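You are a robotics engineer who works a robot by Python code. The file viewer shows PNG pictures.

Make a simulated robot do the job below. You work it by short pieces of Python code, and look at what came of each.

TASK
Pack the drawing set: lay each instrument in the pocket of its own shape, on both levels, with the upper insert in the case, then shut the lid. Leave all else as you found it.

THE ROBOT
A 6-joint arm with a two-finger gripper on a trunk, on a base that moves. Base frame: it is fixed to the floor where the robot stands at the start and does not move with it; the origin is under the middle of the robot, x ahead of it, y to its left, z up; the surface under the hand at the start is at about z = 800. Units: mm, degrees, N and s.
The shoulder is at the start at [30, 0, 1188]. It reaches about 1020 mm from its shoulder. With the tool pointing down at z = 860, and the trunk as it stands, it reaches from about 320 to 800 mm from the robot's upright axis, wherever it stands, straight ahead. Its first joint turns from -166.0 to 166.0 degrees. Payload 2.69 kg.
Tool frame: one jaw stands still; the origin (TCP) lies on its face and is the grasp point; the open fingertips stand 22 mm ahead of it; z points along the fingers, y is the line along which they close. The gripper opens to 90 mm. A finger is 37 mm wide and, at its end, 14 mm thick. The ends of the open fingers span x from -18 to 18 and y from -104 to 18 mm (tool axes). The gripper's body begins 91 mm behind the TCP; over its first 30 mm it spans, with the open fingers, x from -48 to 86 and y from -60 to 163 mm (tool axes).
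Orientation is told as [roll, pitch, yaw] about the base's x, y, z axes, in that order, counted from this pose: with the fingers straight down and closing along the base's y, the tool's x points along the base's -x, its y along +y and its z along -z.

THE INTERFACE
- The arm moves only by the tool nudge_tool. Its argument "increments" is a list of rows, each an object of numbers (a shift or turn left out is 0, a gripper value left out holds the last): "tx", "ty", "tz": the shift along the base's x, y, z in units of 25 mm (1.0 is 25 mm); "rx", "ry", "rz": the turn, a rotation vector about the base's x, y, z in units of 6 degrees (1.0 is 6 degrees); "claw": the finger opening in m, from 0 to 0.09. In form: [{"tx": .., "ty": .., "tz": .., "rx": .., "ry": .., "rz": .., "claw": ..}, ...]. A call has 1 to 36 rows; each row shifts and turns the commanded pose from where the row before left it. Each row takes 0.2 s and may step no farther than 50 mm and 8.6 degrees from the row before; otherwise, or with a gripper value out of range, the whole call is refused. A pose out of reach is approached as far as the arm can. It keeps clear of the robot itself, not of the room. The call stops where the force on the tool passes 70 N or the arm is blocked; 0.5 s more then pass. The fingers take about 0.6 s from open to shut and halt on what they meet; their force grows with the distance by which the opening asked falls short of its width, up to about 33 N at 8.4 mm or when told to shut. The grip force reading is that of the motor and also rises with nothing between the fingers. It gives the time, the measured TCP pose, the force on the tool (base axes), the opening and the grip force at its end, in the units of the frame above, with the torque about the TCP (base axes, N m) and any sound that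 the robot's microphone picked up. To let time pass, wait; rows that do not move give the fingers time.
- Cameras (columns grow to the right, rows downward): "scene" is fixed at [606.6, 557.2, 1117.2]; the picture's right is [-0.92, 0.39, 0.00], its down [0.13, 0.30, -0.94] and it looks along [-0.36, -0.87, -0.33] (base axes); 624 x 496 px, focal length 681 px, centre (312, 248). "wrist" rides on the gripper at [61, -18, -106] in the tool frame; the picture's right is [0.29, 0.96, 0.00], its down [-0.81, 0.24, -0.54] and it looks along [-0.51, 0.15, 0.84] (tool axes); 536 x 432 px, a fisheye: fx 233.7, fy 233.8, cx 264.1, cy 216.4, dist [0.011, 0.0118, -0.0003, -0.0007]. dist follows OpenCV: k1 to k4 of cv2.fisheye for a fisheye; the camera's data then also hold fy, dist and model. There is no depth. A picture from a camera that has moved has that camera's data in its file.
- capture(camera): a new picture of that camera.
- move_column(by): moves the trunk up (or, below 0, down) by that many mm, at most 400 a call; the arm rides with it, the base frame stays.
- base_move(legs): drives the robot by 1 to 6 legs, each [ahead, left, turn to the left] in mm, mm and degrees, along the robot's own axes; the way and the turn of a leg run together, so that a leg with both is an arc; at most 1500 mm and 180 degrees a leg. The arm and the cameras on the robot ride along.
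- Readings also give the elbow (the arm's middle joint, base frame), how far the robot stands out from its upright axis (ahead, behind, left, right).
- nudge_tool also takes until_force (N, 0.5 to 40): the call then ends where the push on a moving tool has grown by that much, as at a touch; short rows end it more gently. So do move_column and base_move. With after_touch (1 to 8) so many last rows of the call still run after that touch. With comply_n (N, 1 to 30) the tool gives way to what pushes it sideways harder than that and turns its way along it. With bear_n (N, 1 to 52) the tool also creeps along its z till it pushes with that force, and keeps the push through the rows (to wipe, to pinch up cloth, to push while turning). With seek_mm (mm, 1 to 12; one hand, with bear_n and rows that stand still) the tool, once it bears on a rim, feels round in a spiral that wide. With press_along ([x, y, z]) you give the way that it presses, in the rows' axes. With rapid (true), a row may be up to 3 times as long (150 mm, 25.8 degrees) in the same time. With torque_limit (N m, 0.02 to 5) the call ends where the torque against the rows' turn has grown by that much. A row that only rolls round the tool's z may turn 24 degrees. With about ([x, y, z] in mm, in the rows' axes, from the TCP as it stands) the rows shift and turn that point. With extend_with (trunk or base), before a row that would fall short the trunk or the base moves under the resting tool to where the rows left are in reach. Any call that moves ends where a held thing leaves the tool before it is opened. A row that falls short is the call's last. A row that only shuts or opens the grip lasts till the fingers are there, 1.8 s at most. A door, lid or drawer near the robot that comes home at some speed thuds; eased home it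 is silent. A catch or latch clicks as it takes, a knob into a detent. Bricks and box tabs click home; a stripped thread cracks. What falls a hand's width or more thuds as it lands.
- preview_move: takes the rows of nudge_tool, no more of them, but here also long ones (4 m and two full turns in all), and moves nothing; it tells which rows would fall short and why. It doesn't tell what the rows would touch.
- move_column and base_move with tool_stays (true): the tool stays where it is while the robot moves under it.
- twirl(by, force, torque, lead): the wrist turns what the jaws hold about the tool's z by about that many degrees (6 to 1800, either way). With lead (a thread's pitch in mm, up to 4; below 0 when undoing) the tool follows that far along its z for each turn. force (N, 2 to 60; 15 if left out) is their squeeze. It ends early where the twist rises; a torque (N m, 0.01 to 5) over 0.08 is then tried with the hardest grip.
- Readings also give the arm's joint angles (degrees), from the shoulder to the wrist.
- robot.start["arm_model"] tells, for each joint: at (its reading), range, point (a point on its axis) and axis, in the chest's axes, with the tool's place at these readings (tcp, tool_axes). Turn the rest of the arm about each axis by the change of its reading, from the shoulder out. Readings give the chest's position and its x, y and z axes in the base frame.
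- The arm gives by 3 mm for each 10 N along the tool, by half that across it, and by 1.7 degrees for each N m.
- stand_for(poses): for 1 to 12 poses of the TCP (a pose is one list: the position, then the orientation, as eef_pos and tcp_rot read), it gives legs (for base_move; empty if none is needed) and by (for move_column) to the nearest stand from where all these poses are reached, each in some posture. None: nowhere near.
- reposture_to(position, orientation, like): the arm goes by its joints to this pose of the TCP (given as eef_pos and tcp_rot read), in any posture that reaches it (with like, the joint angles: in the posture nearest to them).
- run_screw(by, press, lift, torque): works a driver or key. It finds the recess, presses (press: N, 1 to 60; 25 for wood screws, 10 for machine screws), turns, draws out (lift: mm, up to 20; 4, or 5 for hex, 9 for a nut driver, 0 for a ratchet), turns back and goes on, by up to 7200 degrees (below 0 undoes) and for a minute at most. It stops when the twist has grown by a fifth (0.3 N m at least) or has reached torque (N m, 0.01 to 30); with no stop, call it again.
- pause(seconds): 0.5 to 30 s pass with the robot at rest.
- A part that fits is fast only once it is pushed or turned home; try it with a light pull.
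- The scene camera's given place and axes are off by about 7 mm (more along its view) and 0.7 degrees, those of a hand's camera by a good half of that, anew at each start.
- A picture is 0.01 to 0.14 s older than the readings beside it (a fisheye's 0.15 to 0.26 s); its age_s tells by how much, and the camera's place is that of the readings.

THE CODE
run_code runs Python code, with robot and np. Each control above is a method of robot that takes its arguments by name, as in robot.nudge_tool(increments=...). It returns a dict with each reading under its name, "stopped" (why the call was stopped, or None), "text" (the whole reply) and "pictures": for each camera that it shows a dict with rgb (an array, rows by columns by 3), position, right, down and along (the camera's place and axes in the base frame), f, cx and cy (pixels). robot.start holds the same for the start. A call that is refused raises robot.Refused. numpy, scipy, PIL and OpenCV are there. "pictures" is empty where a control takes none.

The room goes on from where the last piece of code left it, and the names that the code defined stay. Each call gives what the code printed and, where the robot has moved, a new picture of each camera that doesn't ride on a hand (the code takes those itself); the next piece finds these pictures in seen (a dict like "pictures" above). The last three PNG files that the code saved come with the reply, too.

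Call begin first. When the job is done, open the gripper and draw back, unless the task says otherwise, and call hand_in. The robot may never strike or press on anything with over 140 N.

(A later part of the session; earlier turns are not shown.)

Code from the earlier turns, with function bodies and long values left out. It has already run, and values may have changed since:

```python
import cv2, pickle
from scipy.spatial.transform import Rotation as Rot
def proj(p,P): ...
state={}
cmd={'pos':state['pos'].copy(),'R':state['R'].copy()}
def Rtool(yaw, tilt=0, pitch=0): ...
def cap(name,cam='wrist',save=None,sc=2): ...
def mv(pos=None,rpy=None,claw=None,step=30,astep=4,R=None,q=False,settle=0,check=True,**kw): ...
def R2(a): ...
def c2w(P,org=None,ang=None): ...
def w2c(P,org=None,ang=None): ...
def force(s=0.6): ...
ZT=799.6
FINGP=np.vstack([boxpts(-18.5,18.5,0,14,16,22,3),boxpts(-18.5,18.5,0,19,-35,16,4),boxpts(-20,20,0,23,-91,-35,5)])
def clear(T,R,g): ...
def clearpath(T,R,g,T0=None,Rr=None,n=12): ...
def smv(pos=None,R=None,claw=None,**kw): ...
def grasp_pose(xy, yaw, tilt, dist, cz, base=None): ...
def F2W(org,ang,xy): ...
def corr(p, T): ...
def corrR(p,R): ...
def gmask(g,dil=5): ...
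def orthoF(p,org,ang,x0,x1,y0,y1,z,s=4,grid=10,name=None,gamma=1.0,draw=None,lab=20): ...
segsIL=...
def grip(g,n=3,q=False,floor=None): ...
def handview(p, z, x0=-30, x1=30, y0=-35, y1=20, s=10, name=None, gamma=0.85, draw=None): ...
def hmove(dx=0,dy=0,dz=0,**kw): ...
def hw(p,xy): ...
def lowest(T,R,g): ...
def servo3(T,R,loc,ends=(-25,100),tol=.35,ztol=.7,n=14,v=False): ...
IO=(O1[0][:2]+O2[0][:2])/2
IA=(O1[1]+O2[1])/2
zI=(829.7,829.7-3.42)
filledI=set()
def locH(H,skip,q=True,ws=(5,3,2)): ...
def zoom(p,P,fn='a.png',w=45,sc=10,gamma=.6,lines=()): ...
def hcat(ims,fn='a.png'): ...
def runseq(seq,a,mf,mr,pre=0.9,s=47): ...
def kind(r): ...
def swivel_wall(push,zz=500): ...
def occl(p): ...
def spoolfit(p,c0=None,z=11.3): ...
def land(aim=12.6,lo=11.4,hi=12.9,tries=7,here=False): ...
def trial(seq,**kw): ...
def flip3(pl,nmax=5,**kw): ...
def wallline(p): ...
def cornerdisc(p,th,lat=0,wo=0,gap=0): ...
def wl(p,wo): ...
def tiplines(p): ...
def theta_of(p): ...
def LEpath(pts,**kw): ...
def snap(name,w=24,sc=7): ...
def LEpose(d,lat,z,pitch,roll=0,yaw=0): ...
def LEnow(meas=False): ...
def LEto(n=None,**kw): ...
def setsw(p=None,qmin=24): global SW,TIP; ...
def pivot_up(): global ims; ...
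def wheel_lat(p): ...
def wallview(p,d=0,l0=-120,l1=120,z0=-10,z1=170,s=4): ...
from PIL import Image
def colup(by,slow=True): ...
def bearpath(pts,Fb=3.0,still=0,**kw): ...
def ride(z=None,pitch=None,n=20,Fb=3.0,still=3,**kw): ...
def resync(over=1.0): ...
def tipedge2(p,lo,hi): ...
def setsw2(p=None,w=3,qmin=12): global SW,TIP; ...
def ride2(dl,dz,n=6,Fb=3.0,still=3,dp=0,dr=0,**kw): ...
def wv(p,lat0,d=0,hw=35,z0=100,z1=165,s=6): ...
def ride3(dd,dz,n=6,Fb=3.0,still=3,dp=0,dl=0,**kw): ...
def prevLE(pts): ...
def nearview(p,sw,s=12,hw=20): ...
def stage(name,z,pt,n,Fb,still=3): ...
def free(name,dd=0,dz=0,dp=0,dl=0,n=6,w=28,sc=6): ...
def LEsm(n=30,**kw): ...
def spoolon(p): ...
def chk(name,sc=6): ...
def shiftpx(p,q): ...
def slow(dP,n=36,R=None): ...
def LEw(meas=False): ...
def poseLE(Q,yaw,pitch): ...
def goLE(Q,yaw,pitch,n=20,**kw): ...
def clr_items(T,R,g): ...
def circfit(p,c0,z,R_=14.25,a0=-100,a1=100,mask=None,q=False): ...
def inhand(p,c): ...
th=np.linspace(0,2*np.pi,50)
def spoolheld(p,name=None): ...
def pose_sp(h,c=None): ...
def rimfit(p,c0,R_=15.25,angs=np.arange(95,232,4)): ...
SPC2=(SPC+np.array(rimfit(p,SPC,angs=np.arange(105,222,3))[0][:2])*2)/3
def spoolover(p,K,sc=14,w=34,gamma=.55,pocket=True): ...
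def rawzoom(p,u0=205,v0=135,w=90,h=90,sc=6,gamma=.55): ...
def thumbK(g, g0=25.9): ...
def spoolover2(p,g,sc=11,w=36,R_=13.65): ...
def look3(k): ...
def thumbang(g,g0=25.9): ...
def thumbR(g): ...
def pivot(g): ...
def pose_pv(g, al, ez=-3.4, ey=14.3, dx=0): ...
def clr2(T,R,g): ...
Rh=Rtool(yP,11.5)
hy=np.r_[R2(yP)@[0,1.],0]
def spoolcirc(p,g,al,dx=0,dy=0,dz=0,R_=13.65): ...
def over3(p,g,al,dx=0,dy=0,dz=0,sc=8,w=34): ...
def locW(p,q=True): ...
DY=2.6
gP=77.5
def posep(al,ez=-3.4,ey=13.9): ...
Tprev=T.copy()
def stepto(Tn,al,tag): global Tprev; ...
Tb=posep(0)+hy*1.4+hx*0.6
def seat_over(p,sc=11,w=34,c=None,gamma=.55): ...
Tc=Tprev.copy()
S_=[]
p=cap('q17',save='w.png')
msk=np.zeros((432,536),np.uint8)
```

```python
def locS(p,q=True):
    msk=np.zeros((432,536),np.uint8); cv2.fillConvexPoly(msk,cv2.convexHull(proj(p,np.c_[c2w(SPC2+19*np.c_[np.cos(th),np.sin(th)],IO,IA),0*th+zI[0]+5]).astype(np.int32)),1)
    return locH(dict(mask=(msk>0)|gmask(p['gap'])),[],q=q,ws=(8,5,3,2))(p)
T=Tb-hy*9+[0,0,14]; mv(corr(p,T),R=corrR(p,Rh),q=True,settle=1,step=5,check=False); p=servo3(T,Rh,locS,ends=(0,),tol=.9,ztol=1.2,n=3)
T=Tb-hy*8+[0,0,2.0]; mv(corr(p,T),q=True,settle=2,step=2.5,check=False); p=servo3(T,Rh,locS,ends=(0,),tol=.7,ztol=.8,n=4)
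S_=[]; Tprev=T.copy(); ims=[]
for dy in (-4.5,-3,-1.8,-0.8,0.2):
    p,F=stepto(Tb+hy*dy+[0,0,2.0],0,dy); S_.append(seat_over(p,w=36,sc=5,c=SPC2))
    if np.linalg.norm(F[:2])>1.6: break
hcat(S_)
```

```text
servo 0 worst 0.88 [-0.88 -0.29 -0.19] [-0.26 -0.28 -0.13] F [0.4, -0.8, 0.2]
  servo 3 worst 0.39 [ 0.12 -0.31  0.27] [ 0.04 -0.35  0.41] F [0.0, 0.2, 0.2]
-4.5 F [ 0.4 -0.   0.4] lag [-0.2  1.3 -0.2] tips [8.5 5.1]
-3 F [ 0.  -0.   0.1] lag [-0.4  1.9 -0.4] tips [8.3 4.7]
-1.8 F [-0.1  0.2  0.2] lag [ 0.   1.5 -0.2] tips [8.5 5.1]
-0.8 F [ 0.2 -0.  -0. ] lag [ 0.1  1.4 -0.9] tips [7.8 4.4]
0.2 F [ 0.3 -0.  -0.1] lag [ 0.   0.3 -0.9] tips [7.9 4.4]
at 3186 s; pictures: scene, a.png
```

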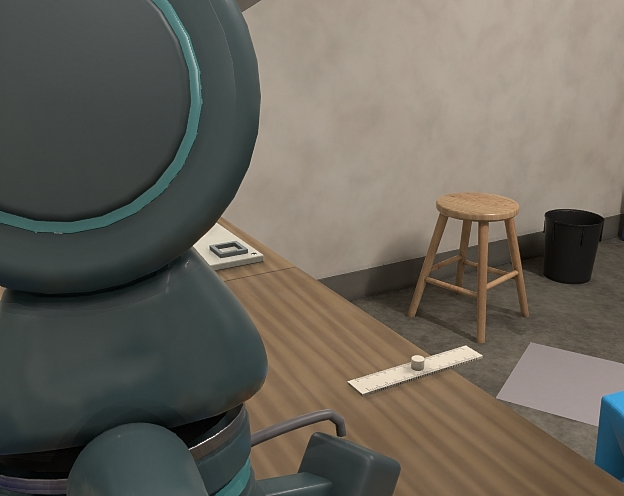

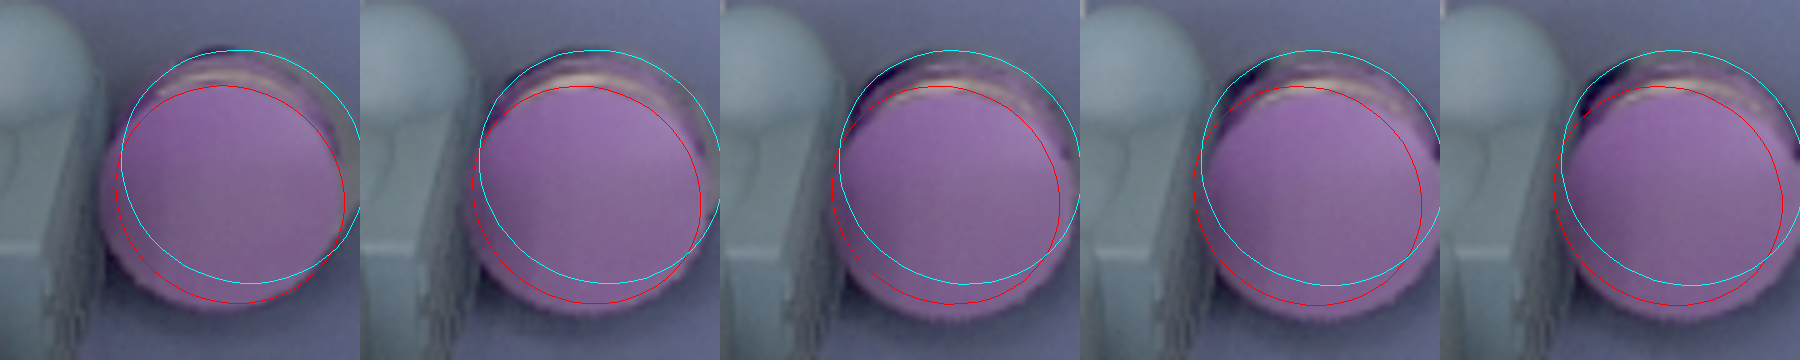

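```python
p,F=stepto(Tb-hy*6+[0,0,2.0],0,'back'); S_=[seat_over(p,w=34,sc=8,c=SPC2+[0.5,1])]
hmove(dz=14,step=2.5,settle=0); mv(cmd['pos']+[0,0,18],q=True,step=6,settle=2)
p=cap('q17'); locS(p,q=False); S_.append(seat_over(p,w=27,sc=10,c=SPC2+[0.5,1])); pA=p
# a low slanting view from the robot's side
grip(45,3,floor=zI[0]+20)
Rv=Rtool(IA,8,-25); Tv=np.r_[F2W(IO,IA,[-40,-20]),zI[0]+55]; smv(Tv,Rv,settle=2,q=True,step=10)
p=cap('q18',save='w.png'); locS(p,q=False); S_.append(seat_over(p,w=27,sc=10,c=SPC2+[0.5,1])); pB=p
hcat(S_)
```

```text
back F [ 0.   0.3 -0.8] lag [ 0.1  1.8 -0.5] tips [8.2 5. ]
loc n 85 inl 85 med 0.08 dv [-0.01  2.67 -1.92  0.09 -0.35  0.32] sd [0.47 0.24 0.6 ] TCP [596.39 434.27 892.08]
grip: gap 44.3 force 0.1 F [-0.2, -0.3, 0.1] pos [597.8, 431.4, 893.2] None
Traceback (most recent call last):
  File "code472", line 6, in <module>
    Rv=Rtool(IA,8,-25); Tv=np.r_[F2W(IO,IA,[-40,-20]),zI[0]+55]; smv(Tv,Rv,settle=2,q=True,step=10)
                                                                 ~~~^^^^^^^^^^^^^^^^^^^^^^^^^^^^^^^
  File "code29", line 45, in smv
    return mv(pos,R=R,claw=claw,**kw)
  File "code19", line 24, in mv
    if 'every row is in reach' not in tx: raise Short(tx)
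                                          ^^^^^^^^^^^^^^^
Short: would fall short: row 5 (row 5: the arm can't take that pose from this posture; short by 11.0 mm and 4.0 degrees; another posture of the arm reaches the last pose; with extend_with the robot looks for a place from which the rows are in reach)
at 3193 s; pictures: scene
```

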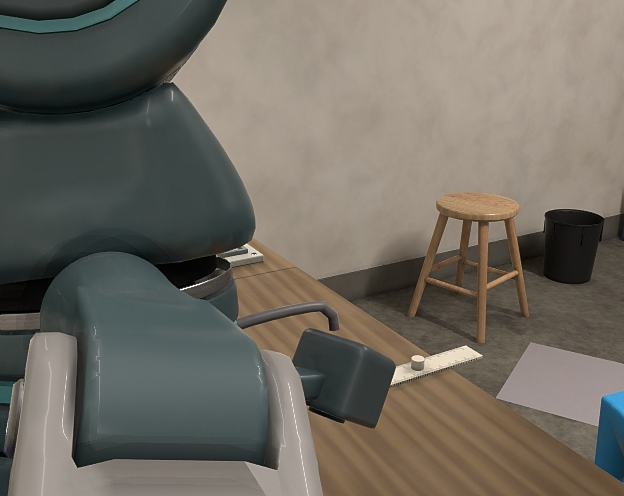

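```python
Rv=Rtool(IA,8,-4); Tv=np.r_[F2W(IO,IA,[-55,-20]),zI[0]+48]; smv(Tv,Rv,settle=2,q=True,step=10)
p=cap('q18',save='w.png'); locS(p,q=False); S_.append(seat_over(p,w=27,sc=10,c=SPC2+[0.5,1])); pB=p
hcat(S_)
```

```text
loc n 55 inl 54 med 0.08 dv [-1.24  1.91 -0.69  0.27 -0.08  0.22] sd [0.22 0.59 1.06] TCP [530.86 391.31 876.81]
at 3195 s; pictures: scene, w.png, a.png
```

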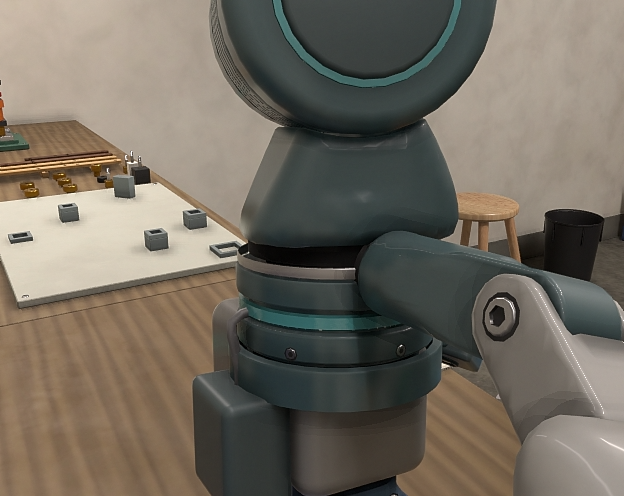

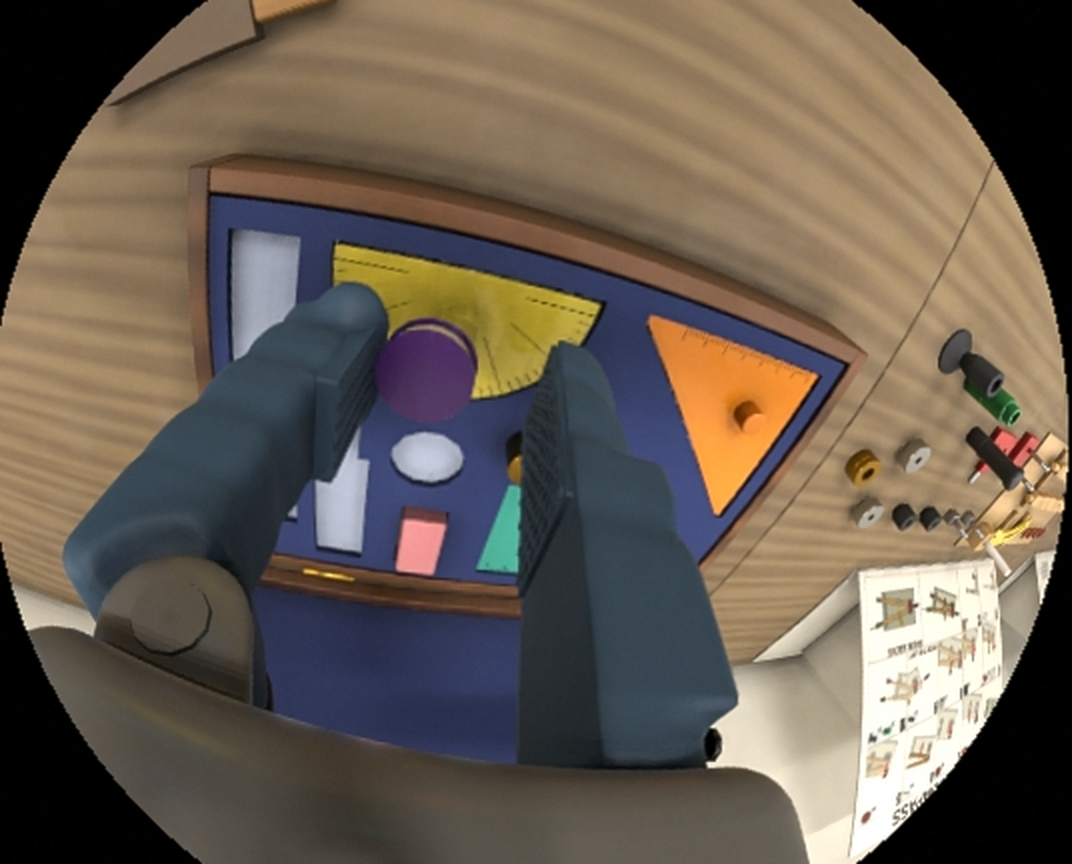

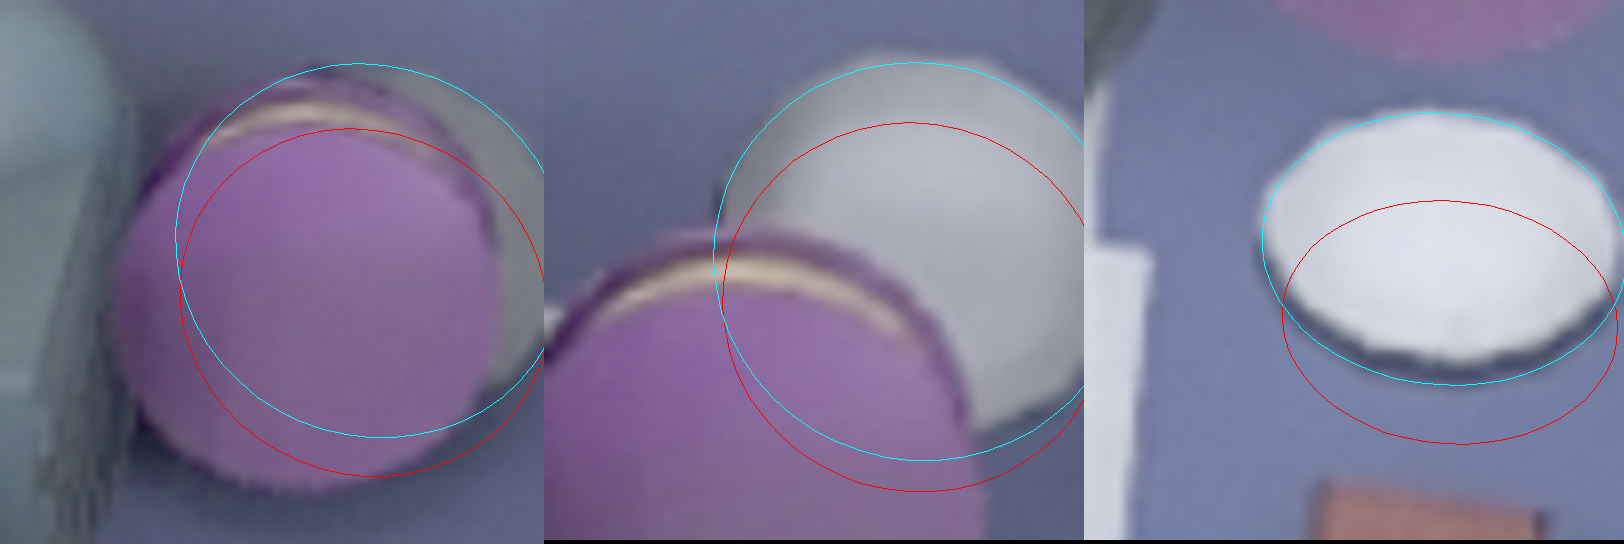

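```python
T=Tb-hy*4+[0,0,36]; T0=cmd['pos'].copy(); Rr=cmd['R'].copy(); rv=Rot.from_matrix(Rh@Rr.T).as_rotvec()
mv(T0+[0,0,18],q=True,step=4,check=False); T0=cmd['pos'].copy()
for k in range(1,7):
    s=k/6; g=45+(78-45)*s; Tk=T0+(T-T0)*s; Rk=Rot.from_rotvec(rv*s).as_matrix()@Rr
    assert lowest(Tk,Rk,g)[1]>zI[0]+25 and lowest(Tk,Rk,g)[0]>zI[0]+25
    mv(Tk,R=Rk,claw=g,step=5,astep=1.3,q=True,check=False)
force(0.6); p=cap('q15',save='w.png'); locW(p,q=False); print(state['r']['finger_gap'])
T=Tb-hy*4+[0,0,9]; mv(corr(p,T),R=corrR(p,Rh),q=True,settle=2,step=4,check=False); p=servo3(T,Rh,locW,ends=(0,),tol=.6,ztol=1.0,n=5)
hcat([over3(p,gP,al,dy=DY) for al in (0,7)])
```

```text
loc n 79 inl 79 med 0.08 dv [-1.05  2.29 -1.28  0.08 -0.19  0.1 ] sd [0.48 0.25 0.61] TCP [594.55 437.99 893.42]
77.6
  servo 2 worst 0.54 [0.44 0.2  0.66] [ 0.14 -0.11  0.1 ] F [-0.1, 0.4, -1.5]
at 3206 s; pictures: scene, w.png, a.png
```

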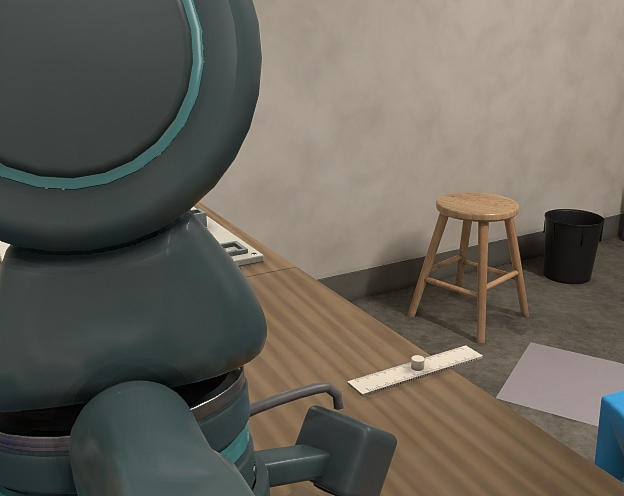

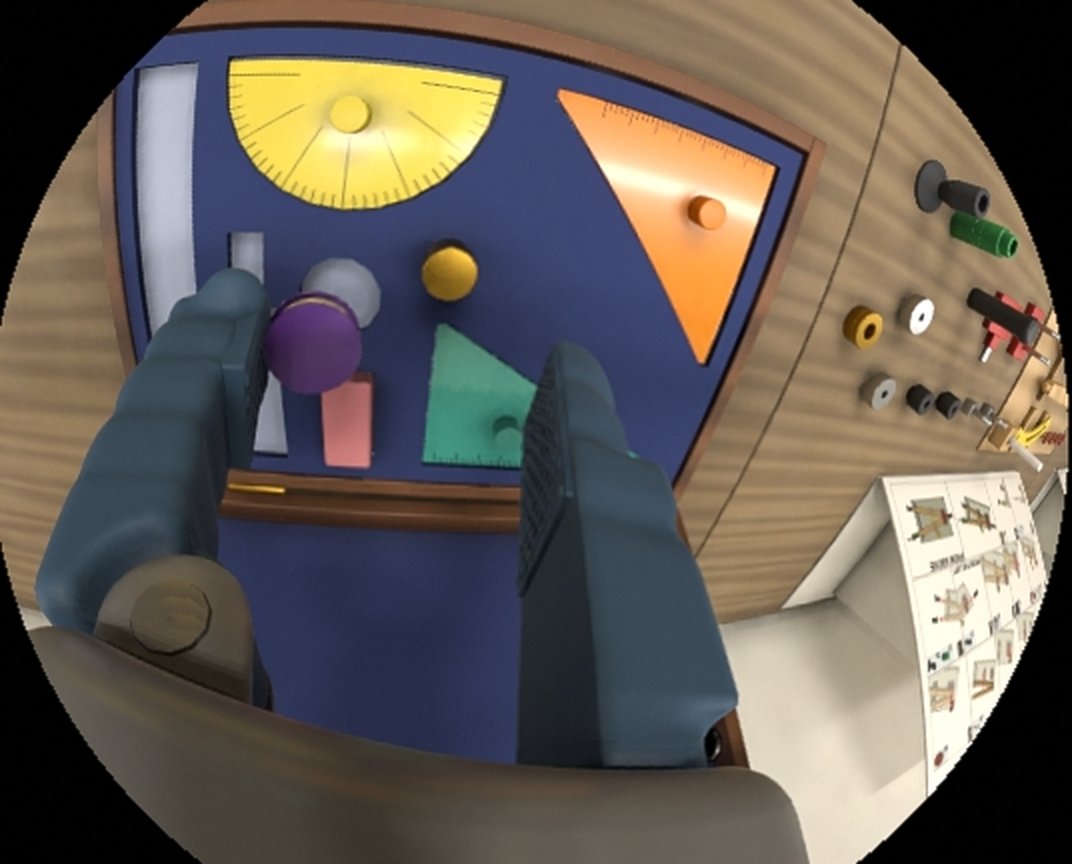

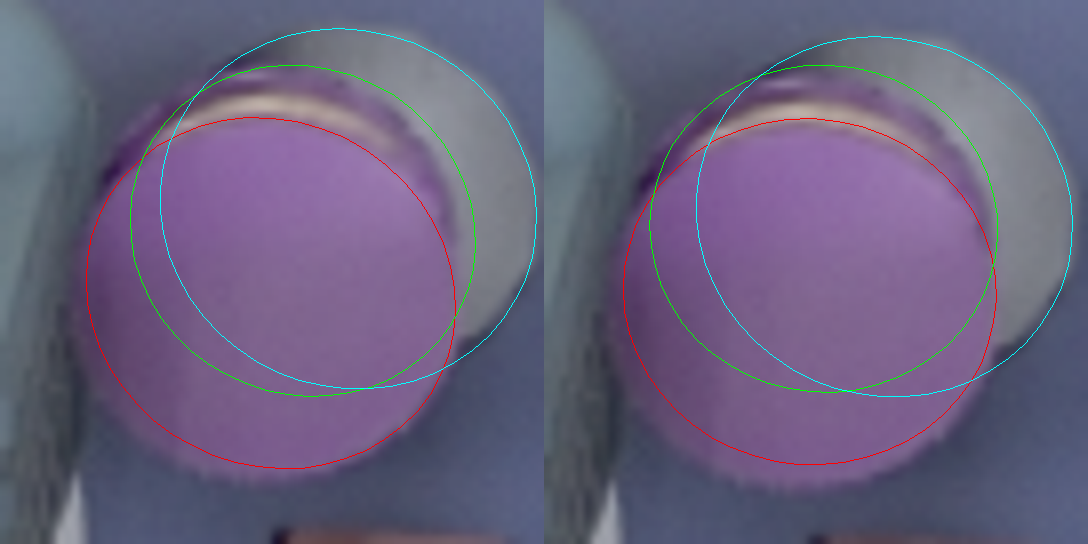

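```python
ims=[]; S_=[]; Tprev=T.copy()
for dz in (4,2,0.8,-0.2,-1.2,-2.2,-3.2):
    p,F=stepto(Tb-hy*3.6+[0,0,dz],0,dz)
    if F[2]>3.0: break
S_.append(seat_over(p,w=36,sc=6,c=SPC2+[0,-1.5])); Tc=Tprev.copy()
for k in range(1,4):
    p,F=stepto(Tc-hy*1.6*k+[0,0,0.3*k],0,k); S_.append(seat_over(p,w=36,sc=6,c=SPC2+[0,-1.5]))
    if np.linalg.norm(F[:2])>5: break
hcat(S_)
```

```text
4 F [-0.1  0.   0.2] lag [ 0.7 -0.3 -0.6] tips [10.2  7.1]
2 F [ 0.1  0.1 -0.1] lag [ 0.1 -0.3 -0.3] tips [8.5 5.4]
0.8 F [-0.1  0.1 -0. ] lag [ 0.2 -0.8  0.6] tips [8.2 4.9]
-0.2 F [-0.1  1.1  2.4] lag [ 0.  -1.  -0.2] tips [6.3 3.4]
-1.2 F [0.5 2.1 3.8] lag [-0.3 -1.1  0.5] tips [6.  3.2]
1 F [-0.6  1.3  4.2] lag [ 0.3 -0.4  0.4] tips [6.3 3.6]
2 F [-0.2  1.1  2.6] lag [ 0.3 -0.6  0.6] tips [6.8 3.6]
3 F [-0.3  1.4  2. ] lag [ 0.4 -0.4  0.4] tips [6.9 3.6]
at 3218 s; pictures: scene, a.png
```

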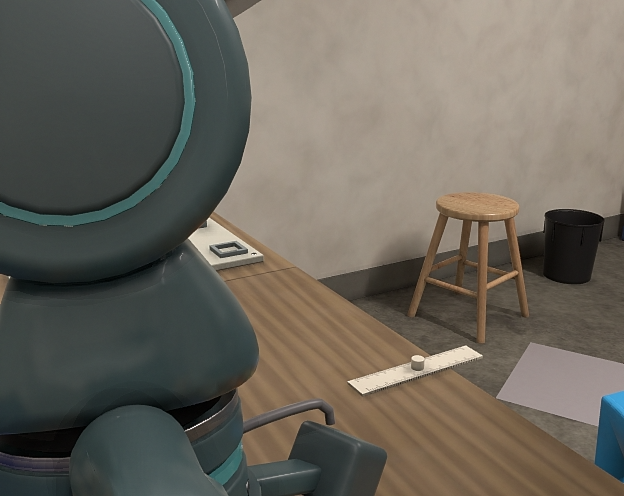

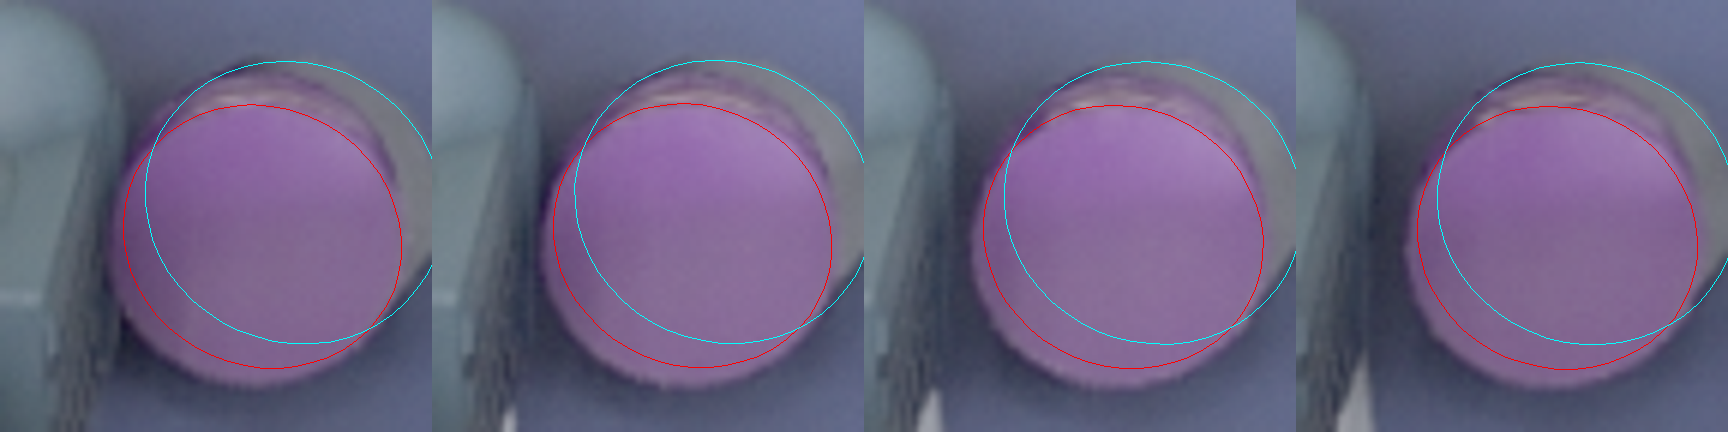

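```python
mv(cmd['pos']-hy*2.5+[0,0,2],q=True,step=1,check=False); hmove(dz=14,step=2.5,settle=0); mv(cmd['pos']+[0,0,26],q=True,step=6,settle=2)
p=cap('q17'); locS(p,q=False); S_=[seat_over(p,w=30,sc=9,c=SPC2+[0.7,-3])]
m_=(np.abs(FINGP[:,0])<8)
for z0 in (22,18,14,10,6,0): print(z0,FINGP[m_&(np.abs(FINGP[:,2]-z0)<2.5)][:,1].max() if (m_&(np.abs(FINGP[:,2]-z0)<2.5)).any() else None)
hcat(S_)
```

```text
loc n 107 inl 107 med 0.08 dv [-0.39  1.91 -1.74  0.28 -0.16  0.22] sd [0.45 0.34 0.73] TCP [596.81 428.41 898.36]
22 14.0
18 19.0
14 19.0
10 19.0
6 19.0
0 19.0
at 3222 s; pictures: scene, a.png
```

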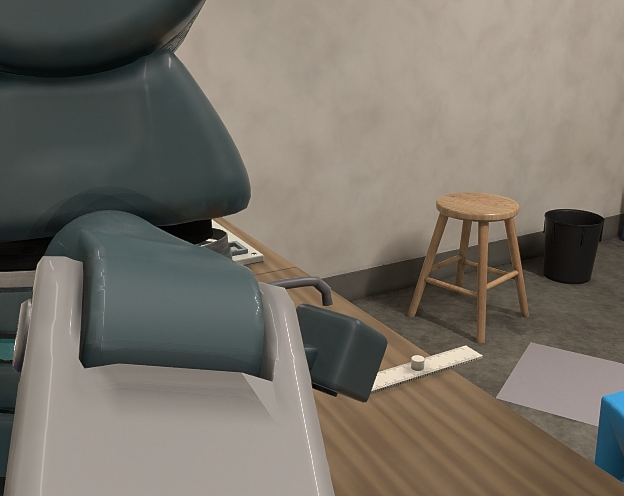

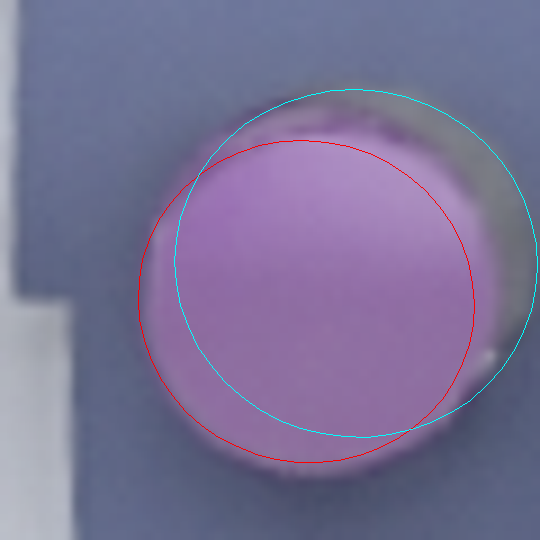

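```python
mv(cmd['pos']+[0,0,8],q=True,check=False)
grip(10,4); yN=IA; Rn=Rtool(yN,0); hxN=np.r_[R2(yN)@[1.,0],0]; hyN=np.r_[R2(yN)@[0,1.],0]
def poseN(y,h): return np.r_[F2W(IO,IA,[5.5,y]),zI[0]+h]-22*Rn[:,2]
print(lowest(poseN(-76,3),Rn,10)[0]-zI[0],lowest(poseN(-76,3),Rn,10)[1]-zI[0],clr_items(poseN(-66,3),Rn,10),clear(poseN(-66,3),Rn,10)[0])
smv(poseN(-77,45),Rn,q=True,settle=1,step=10); smv(poseN(-77,18),q=True,settle=2,step=6)
p=cap('q19',save='w.png'); locS(p,q=False)
T=poseN(-77,3); mv(corr(p,T),R=corrR(p,Rn),q=True,settle=2,step=2.5,check=False); p=servo3(T,Rn,locS,ends=(0,),tol=.8,ztol=.8,n=3)
Image.fromarray(p['rgb']).resize((1072,864),Image.BICUBIC).save('w.png'); seat_over(p,w=40,sc=8,c=SPC2).save('a.png')
```

```text
grip: gap 9.9 force 0.1 F [-0.2, -0.5, -0.2] pos [598.4, 425.2, 908.1] None
3.0 11.100000000000023 {'fknob': 38.0, 'fprot': 42.1, 'feras': 11.0, 'flow': 3.0, 'tknob': 67.3, 'tprot': 54.8, 'teras': 34.6, 'tlow': 10.0} {'lid': np.float64(69.31413413756123), 'front': np.float64(115.15509905576445), 'back': np.float64(117.3471753119364), 'left': np.float64(119.44765290249829), 'right': np.float64(111.72389622404391), 'wall': np.float64(247.24976197320564), 'table': np.float64(143.10000000000002), 'poster': np.float64(283.1989319465372)}
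loc n 81 inl 78 med 0.11 dv [-1.13  1.96 -0.58  0.11 -0.37  0.23] sd [0.17 0.25 0.23] TCP [596.57 339.56 867.72]
  servo 0 worst 0.77 [-0.12  0.71  0.53] [ 0.15  0.18 -0.13] F [1.3, 0.5, 0.0]
at 3230 s; pictures: scene, w.png, a.png
```

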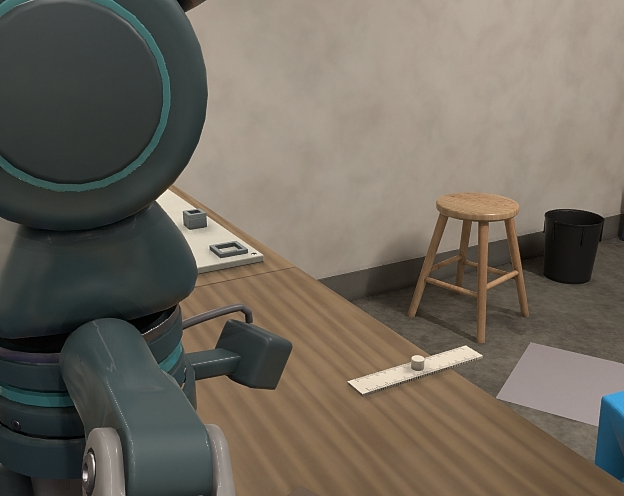

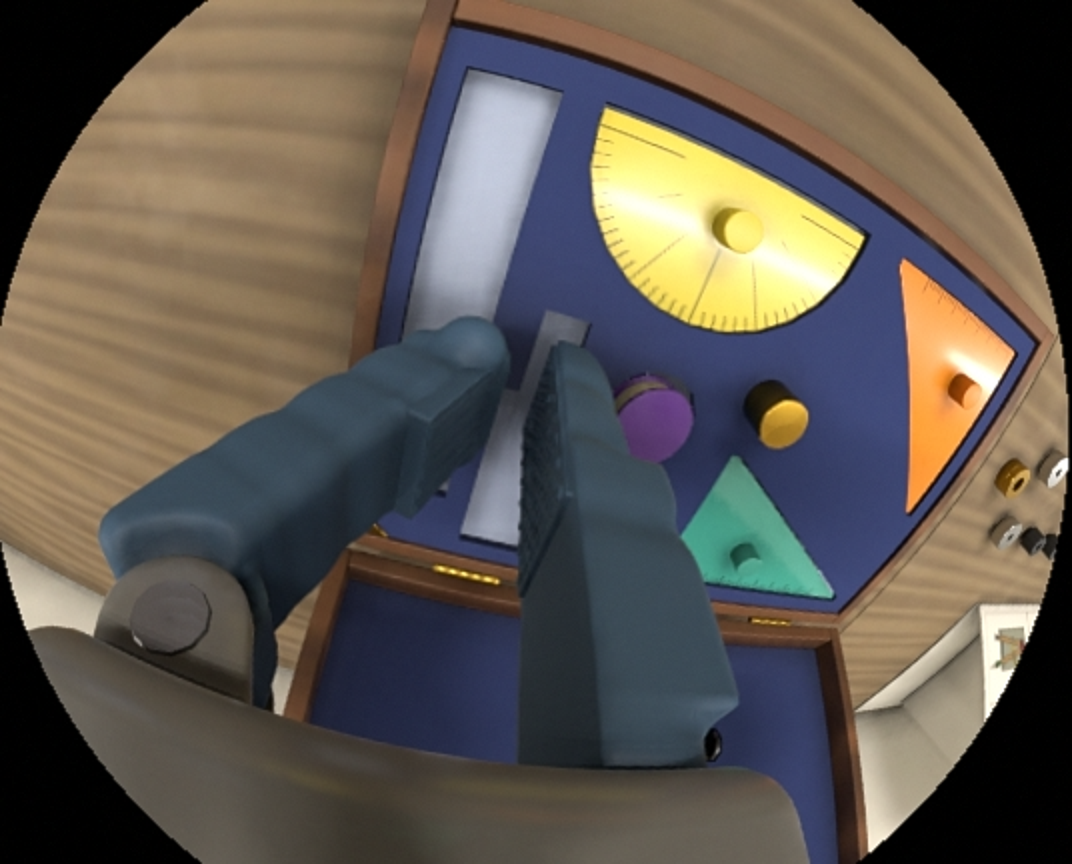

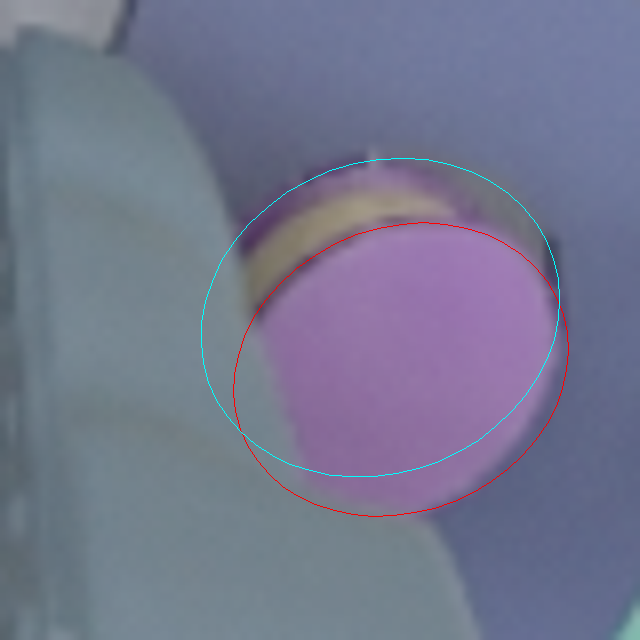

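```python
S_=[]
def nstep(d,tag):
    mv(cmd['pos']+hyN*d,q=True,step=0.7,settle=1,check=False); force(0.5); F=np.array(state['r']['mean force']); p=cap('q20'); locS(p)
    print(tag,'F',F.round(1),'face y',w2c((p['tcp']+22*p['R'][:,2])[:2],IO,IA).round(1)); S_.append(seat_over(p,w=30,sc=6,c=SPC2,gamma=.5)); return p,F
for k,d in enumerate((4,2,1.5,1.5)):
    p,F=nstep(d,k)
    if abs(F[1])>1.5: break
hcat(S_)
```

```text
0 F [-0.1 -0.3  0. ] face y [  5.5 -74.4]
1 F [ 0.2  0.1 -0.3] face y [  4.8 -72.6]
2 F [ 0.2 -0.1 -0.1] face y [  4.5 -70.7]
3 F [-0.4 -0.3  0.1] face y [  5.2 -69. ]
at 3236 s; pictures: scene, a.png
```

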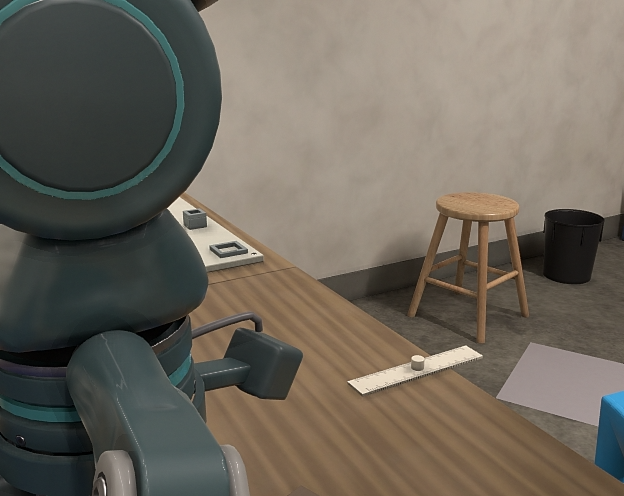

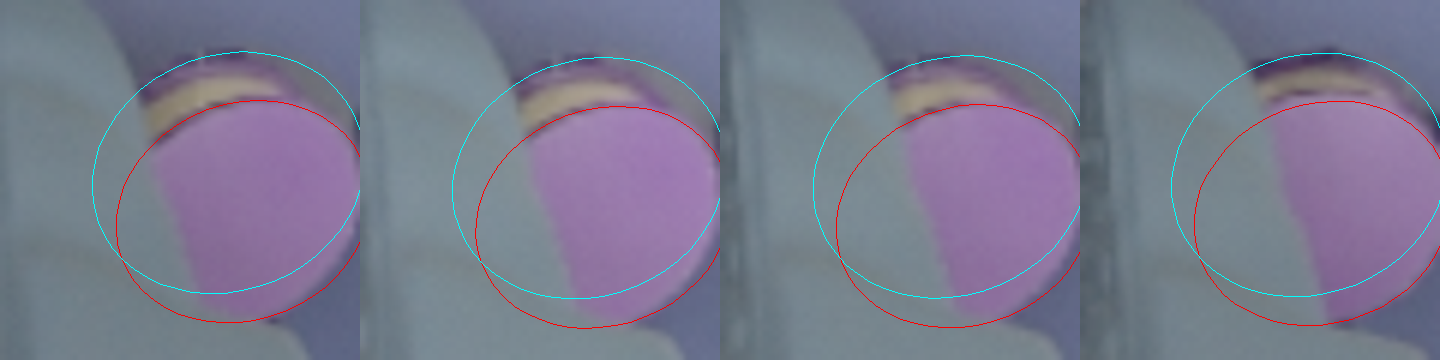

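```python
mv(cmd['pos']-hyN*8,q=True,step=1.5,settle=2,check=False); p=cap('q21'); locS(p); S_=[seat_over(p,w=34,sc=8,c=SPC2,gamma=.5)]
hmove(dz=14,step=3,settle=0); mv(cmd['pos']+[0,0,30],q=True,step=8); grip(60,4)
smv(np.r_[F2W(IO,IA,[0,15]),zI[0]+66],Rtool(IA-5,8),settle=2,q=True,step=10); p=cap('q22',save='w.png'); locS(p,q=False); S_.append(seat_over(p,w=27,sc=10,c=SPC2))
smv(np.r_[F2W(IO,IA,[-55,-10]),zI[0]+58],Rtool(IA-5,8,-4),settle=2,q=True,step=10); p=cap('q23'); locS(p,q=False); S_.append(seat_over(p,w=27,sc=10,c=SPC2))
hcat(S_)
```

```text
grip: gap 60.3 force 0.1 F [-0.3, 0.6, 0.8] pos [598.1, 334.3, 899.4] None
loc n 59 inl 59 med 0.09 dv [-1.42  1.03 -1.3   0.1  -0.09  0.03] sd [0.61 0.41 0.99] TCP [583.18 430.23 894.3 ]
loc n 77 inl 77 med 0.08 dv [-1.62  1.18 -1.83  0.05 -0.4   0.27] sd [0.26 0.34 0.77] TCP [529.88 401.48 884.67]
at 3247 s; pictures: scene, w.png, a.png
```

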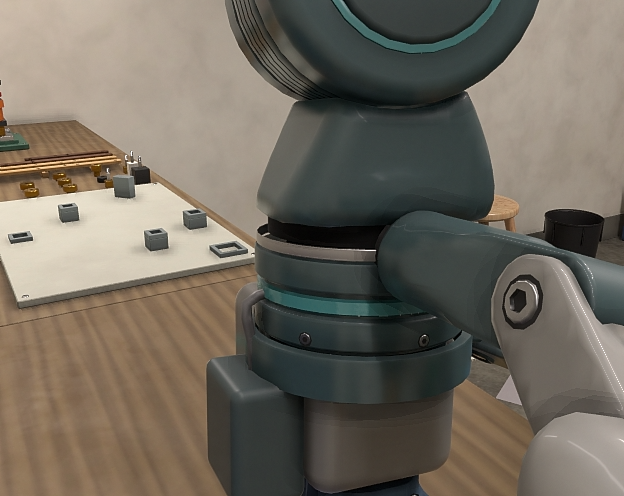

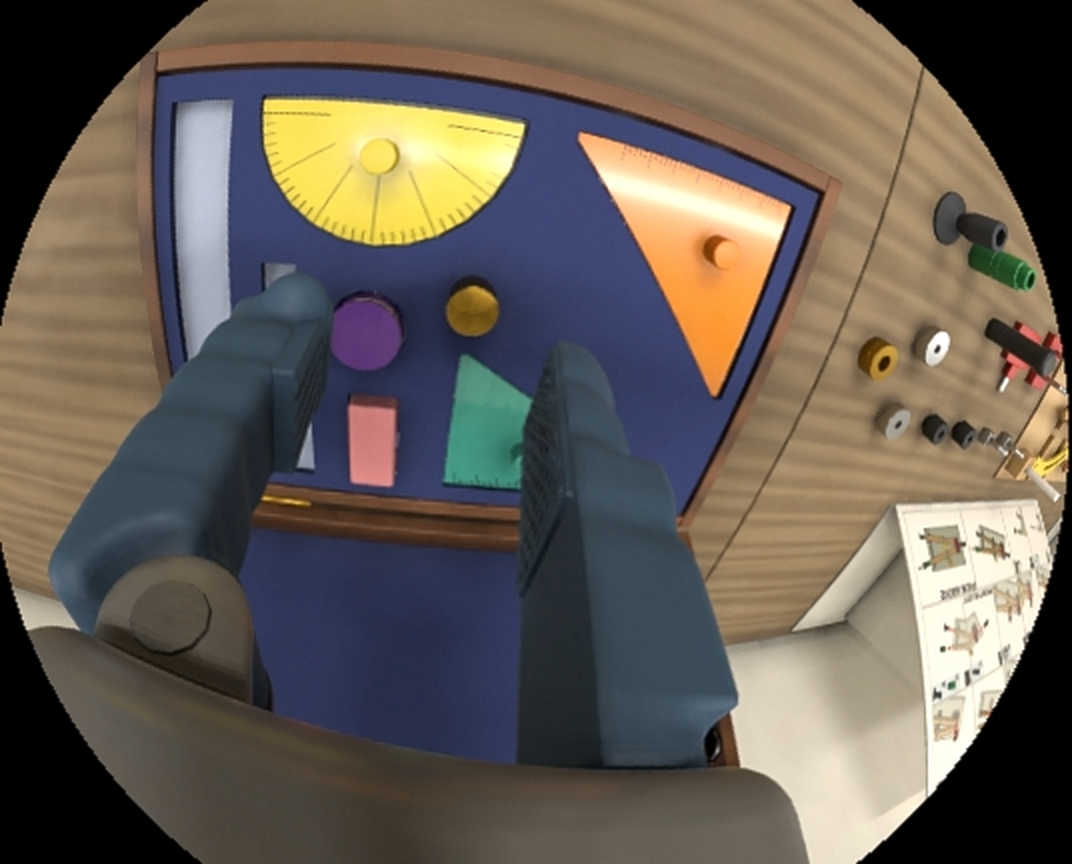

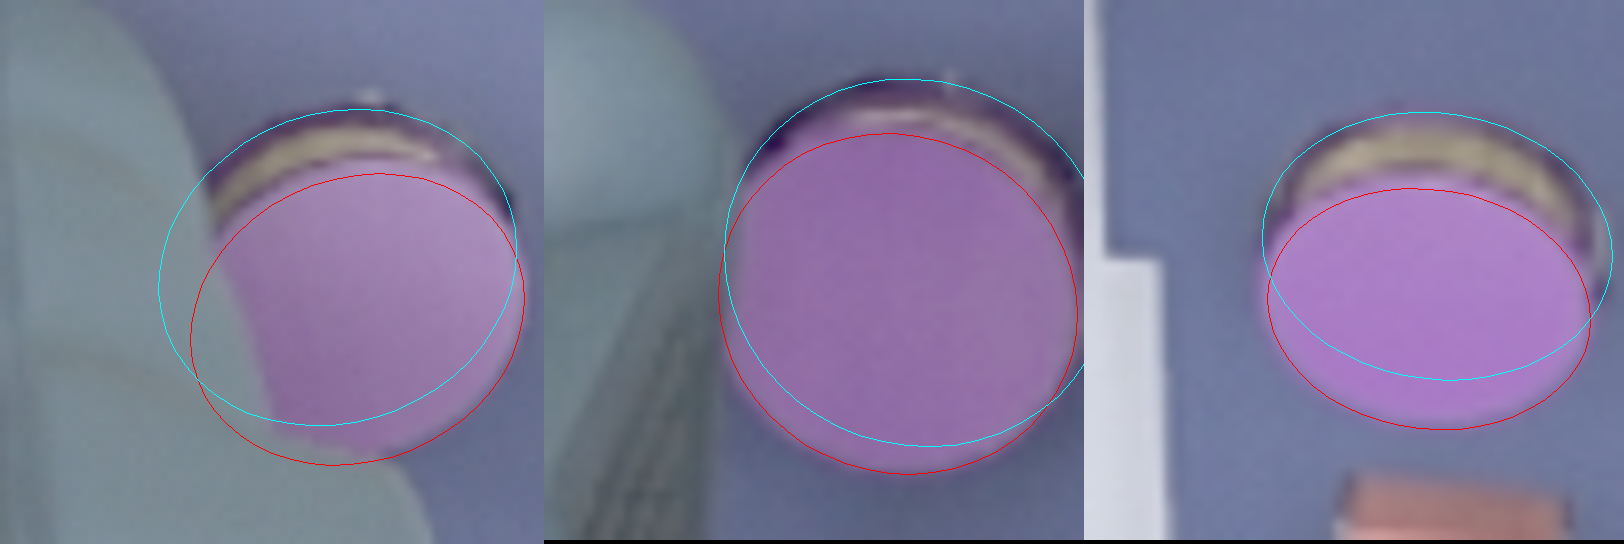

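```python
filledI.add('spool')
ySB=-62.
smv([520,330,915],Rtool(IA-10,8),claw=40,q=True,step=15)
T,R=grasp_pose([465,232],ySB,12,16,45); print(clearpath(T+[0,0,40],R,40),clear(T-[0,0,45],R,30))
smv(T+[0,0,45],R,q=True,step=15,astep=4); smv(T,settle=2,step=10)
p=cap('b0',save='w.png')
handview(p,ZT+10,-80,55,-50,25,7,name='o.png');
print([(np.round(s_['a'],1),np.round(s_['b'],1)) for s_ in segsIL if s_['name']=='sand'])
```

```text
({}, {}) ({'lid': np.float64(101.23644162009099), 'front': np.float64(85.79029852605696), 'back': np.float64(132.40263844627083), 'left': np.float64(228.75791782998724), 'right': np.float64(85.79029852605696), 'wall': np.float64(293.00857246954956), 'table': np.float64(94.70571125001754), 'poster': np.float64(457.68769999953304)}, {'lid': np.float64(201.1584800880444), 'front': np.float64(12.777935604734251), 'back': np.float64(190.69836298774618), 'left': np.float64(267.95891157209707), 'right': np.float64(12.777935604734251), 'wall': np.float64(414.19090384887494), 'table': np.float64(-2.6629838374858537), 'poster': np.float64(555.4631855867262)})
t 3254.0 pos [474.2, 238.0, 865.2] rot [11.6, -0.1, -62.1] err [-0.9  0.6 -0.9] [-0.3  0.3 -0.1] F [-0.4, 0.4, 0.5] gap 39.0 grip 0.1 J [48.1, 9.5, 4.8] stopped None 
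[(array([ 80.3, -62.5]), array([ 80.1, -87.4])), (array([ 80. , -86.4]), array([  9.7, -86.3])), (array([  9.4, -81.4]), array([-18.5, -81.2])), (array([-18.2, -82. ]), array([-18.5, -67.5])), (array([-18.3, -67.6]), array([  9.3, -67.6])), (array([  9.6, -62.6]), array([ 79.7, -62.6]))]
at 3254 s; pictures: scene, w.png, o.png
```

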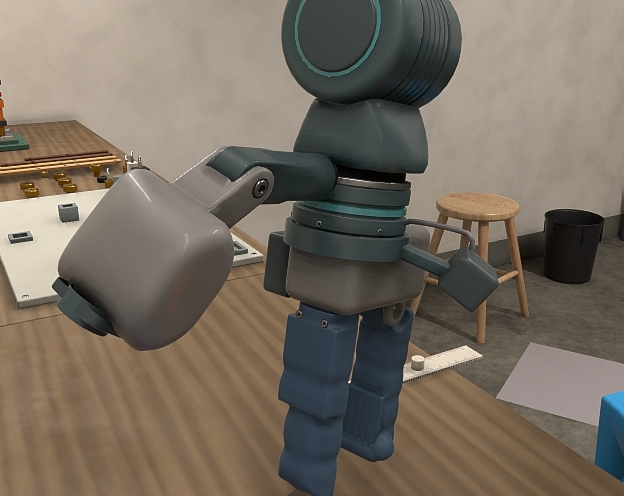

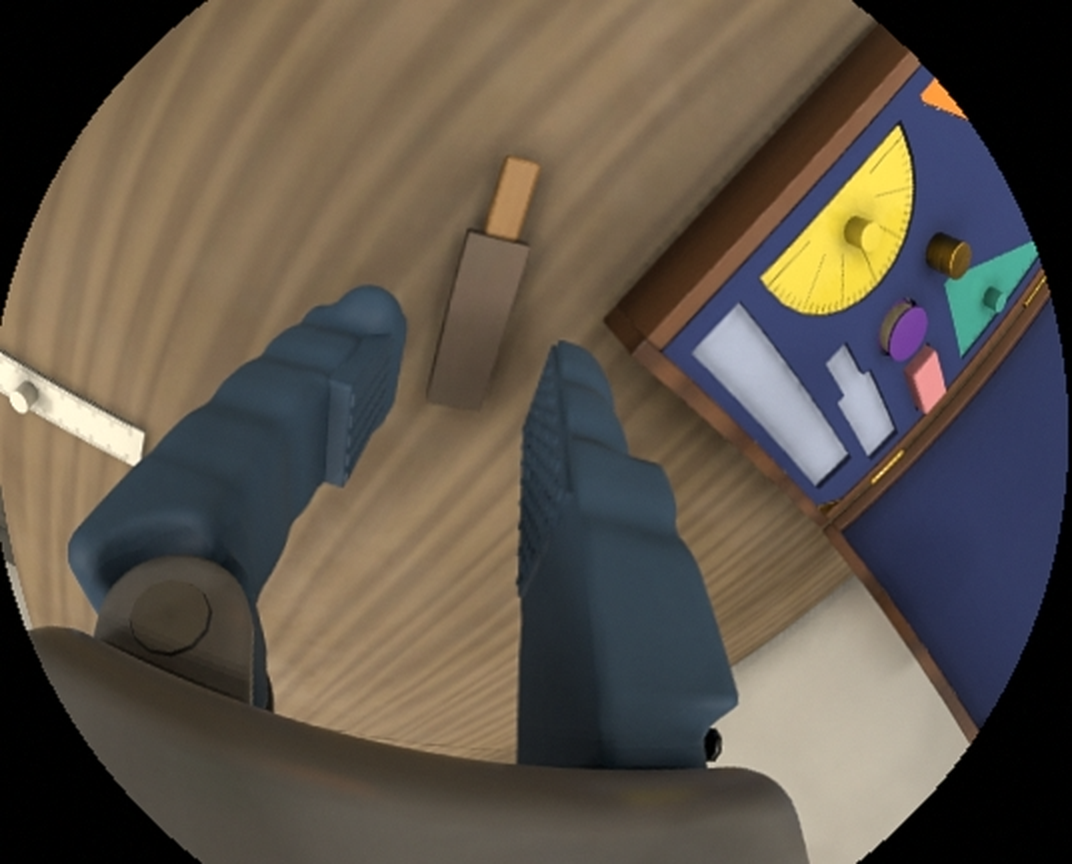

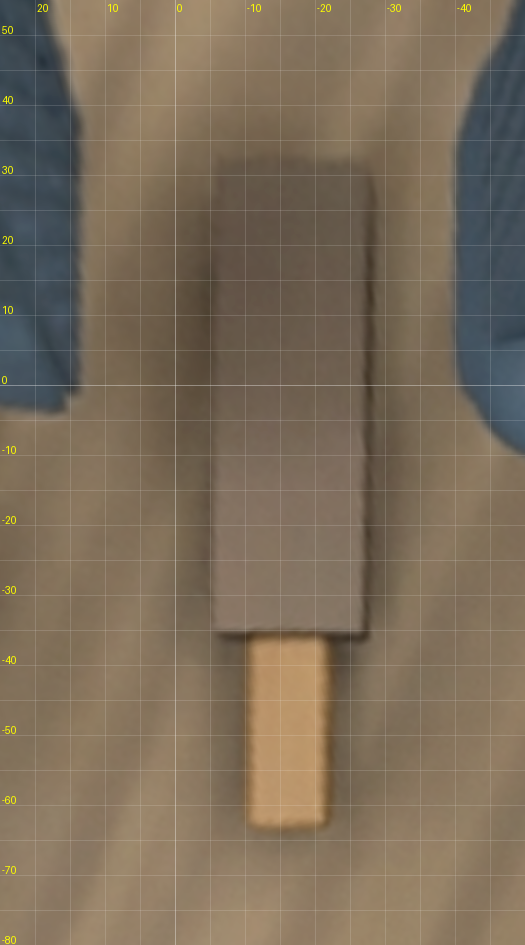

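```python
pb0=p
T,R=grasp_pose(hw(p,[-2,-16.2]),ySB-0.5,12,14.5,16); mv(corr(p,T),R=corrR(p,R),claw=30,settle=3,step=6,q=True); pb1=cap('b1',save='w.png')
o0=hw(pb0,[0,0]); ims=[]
for z in (6,9):
    for p_ in (pb0,pb1): ims.append(Image.fromarray(orthoF(p_,o0,ySB,-70,40,-35,2,ZT+z,8,grid=5,lab=10,gamma=.8)))
hcat(ims)
```

```text
at 3256 s; pictures: scene, w.png, a.png
```

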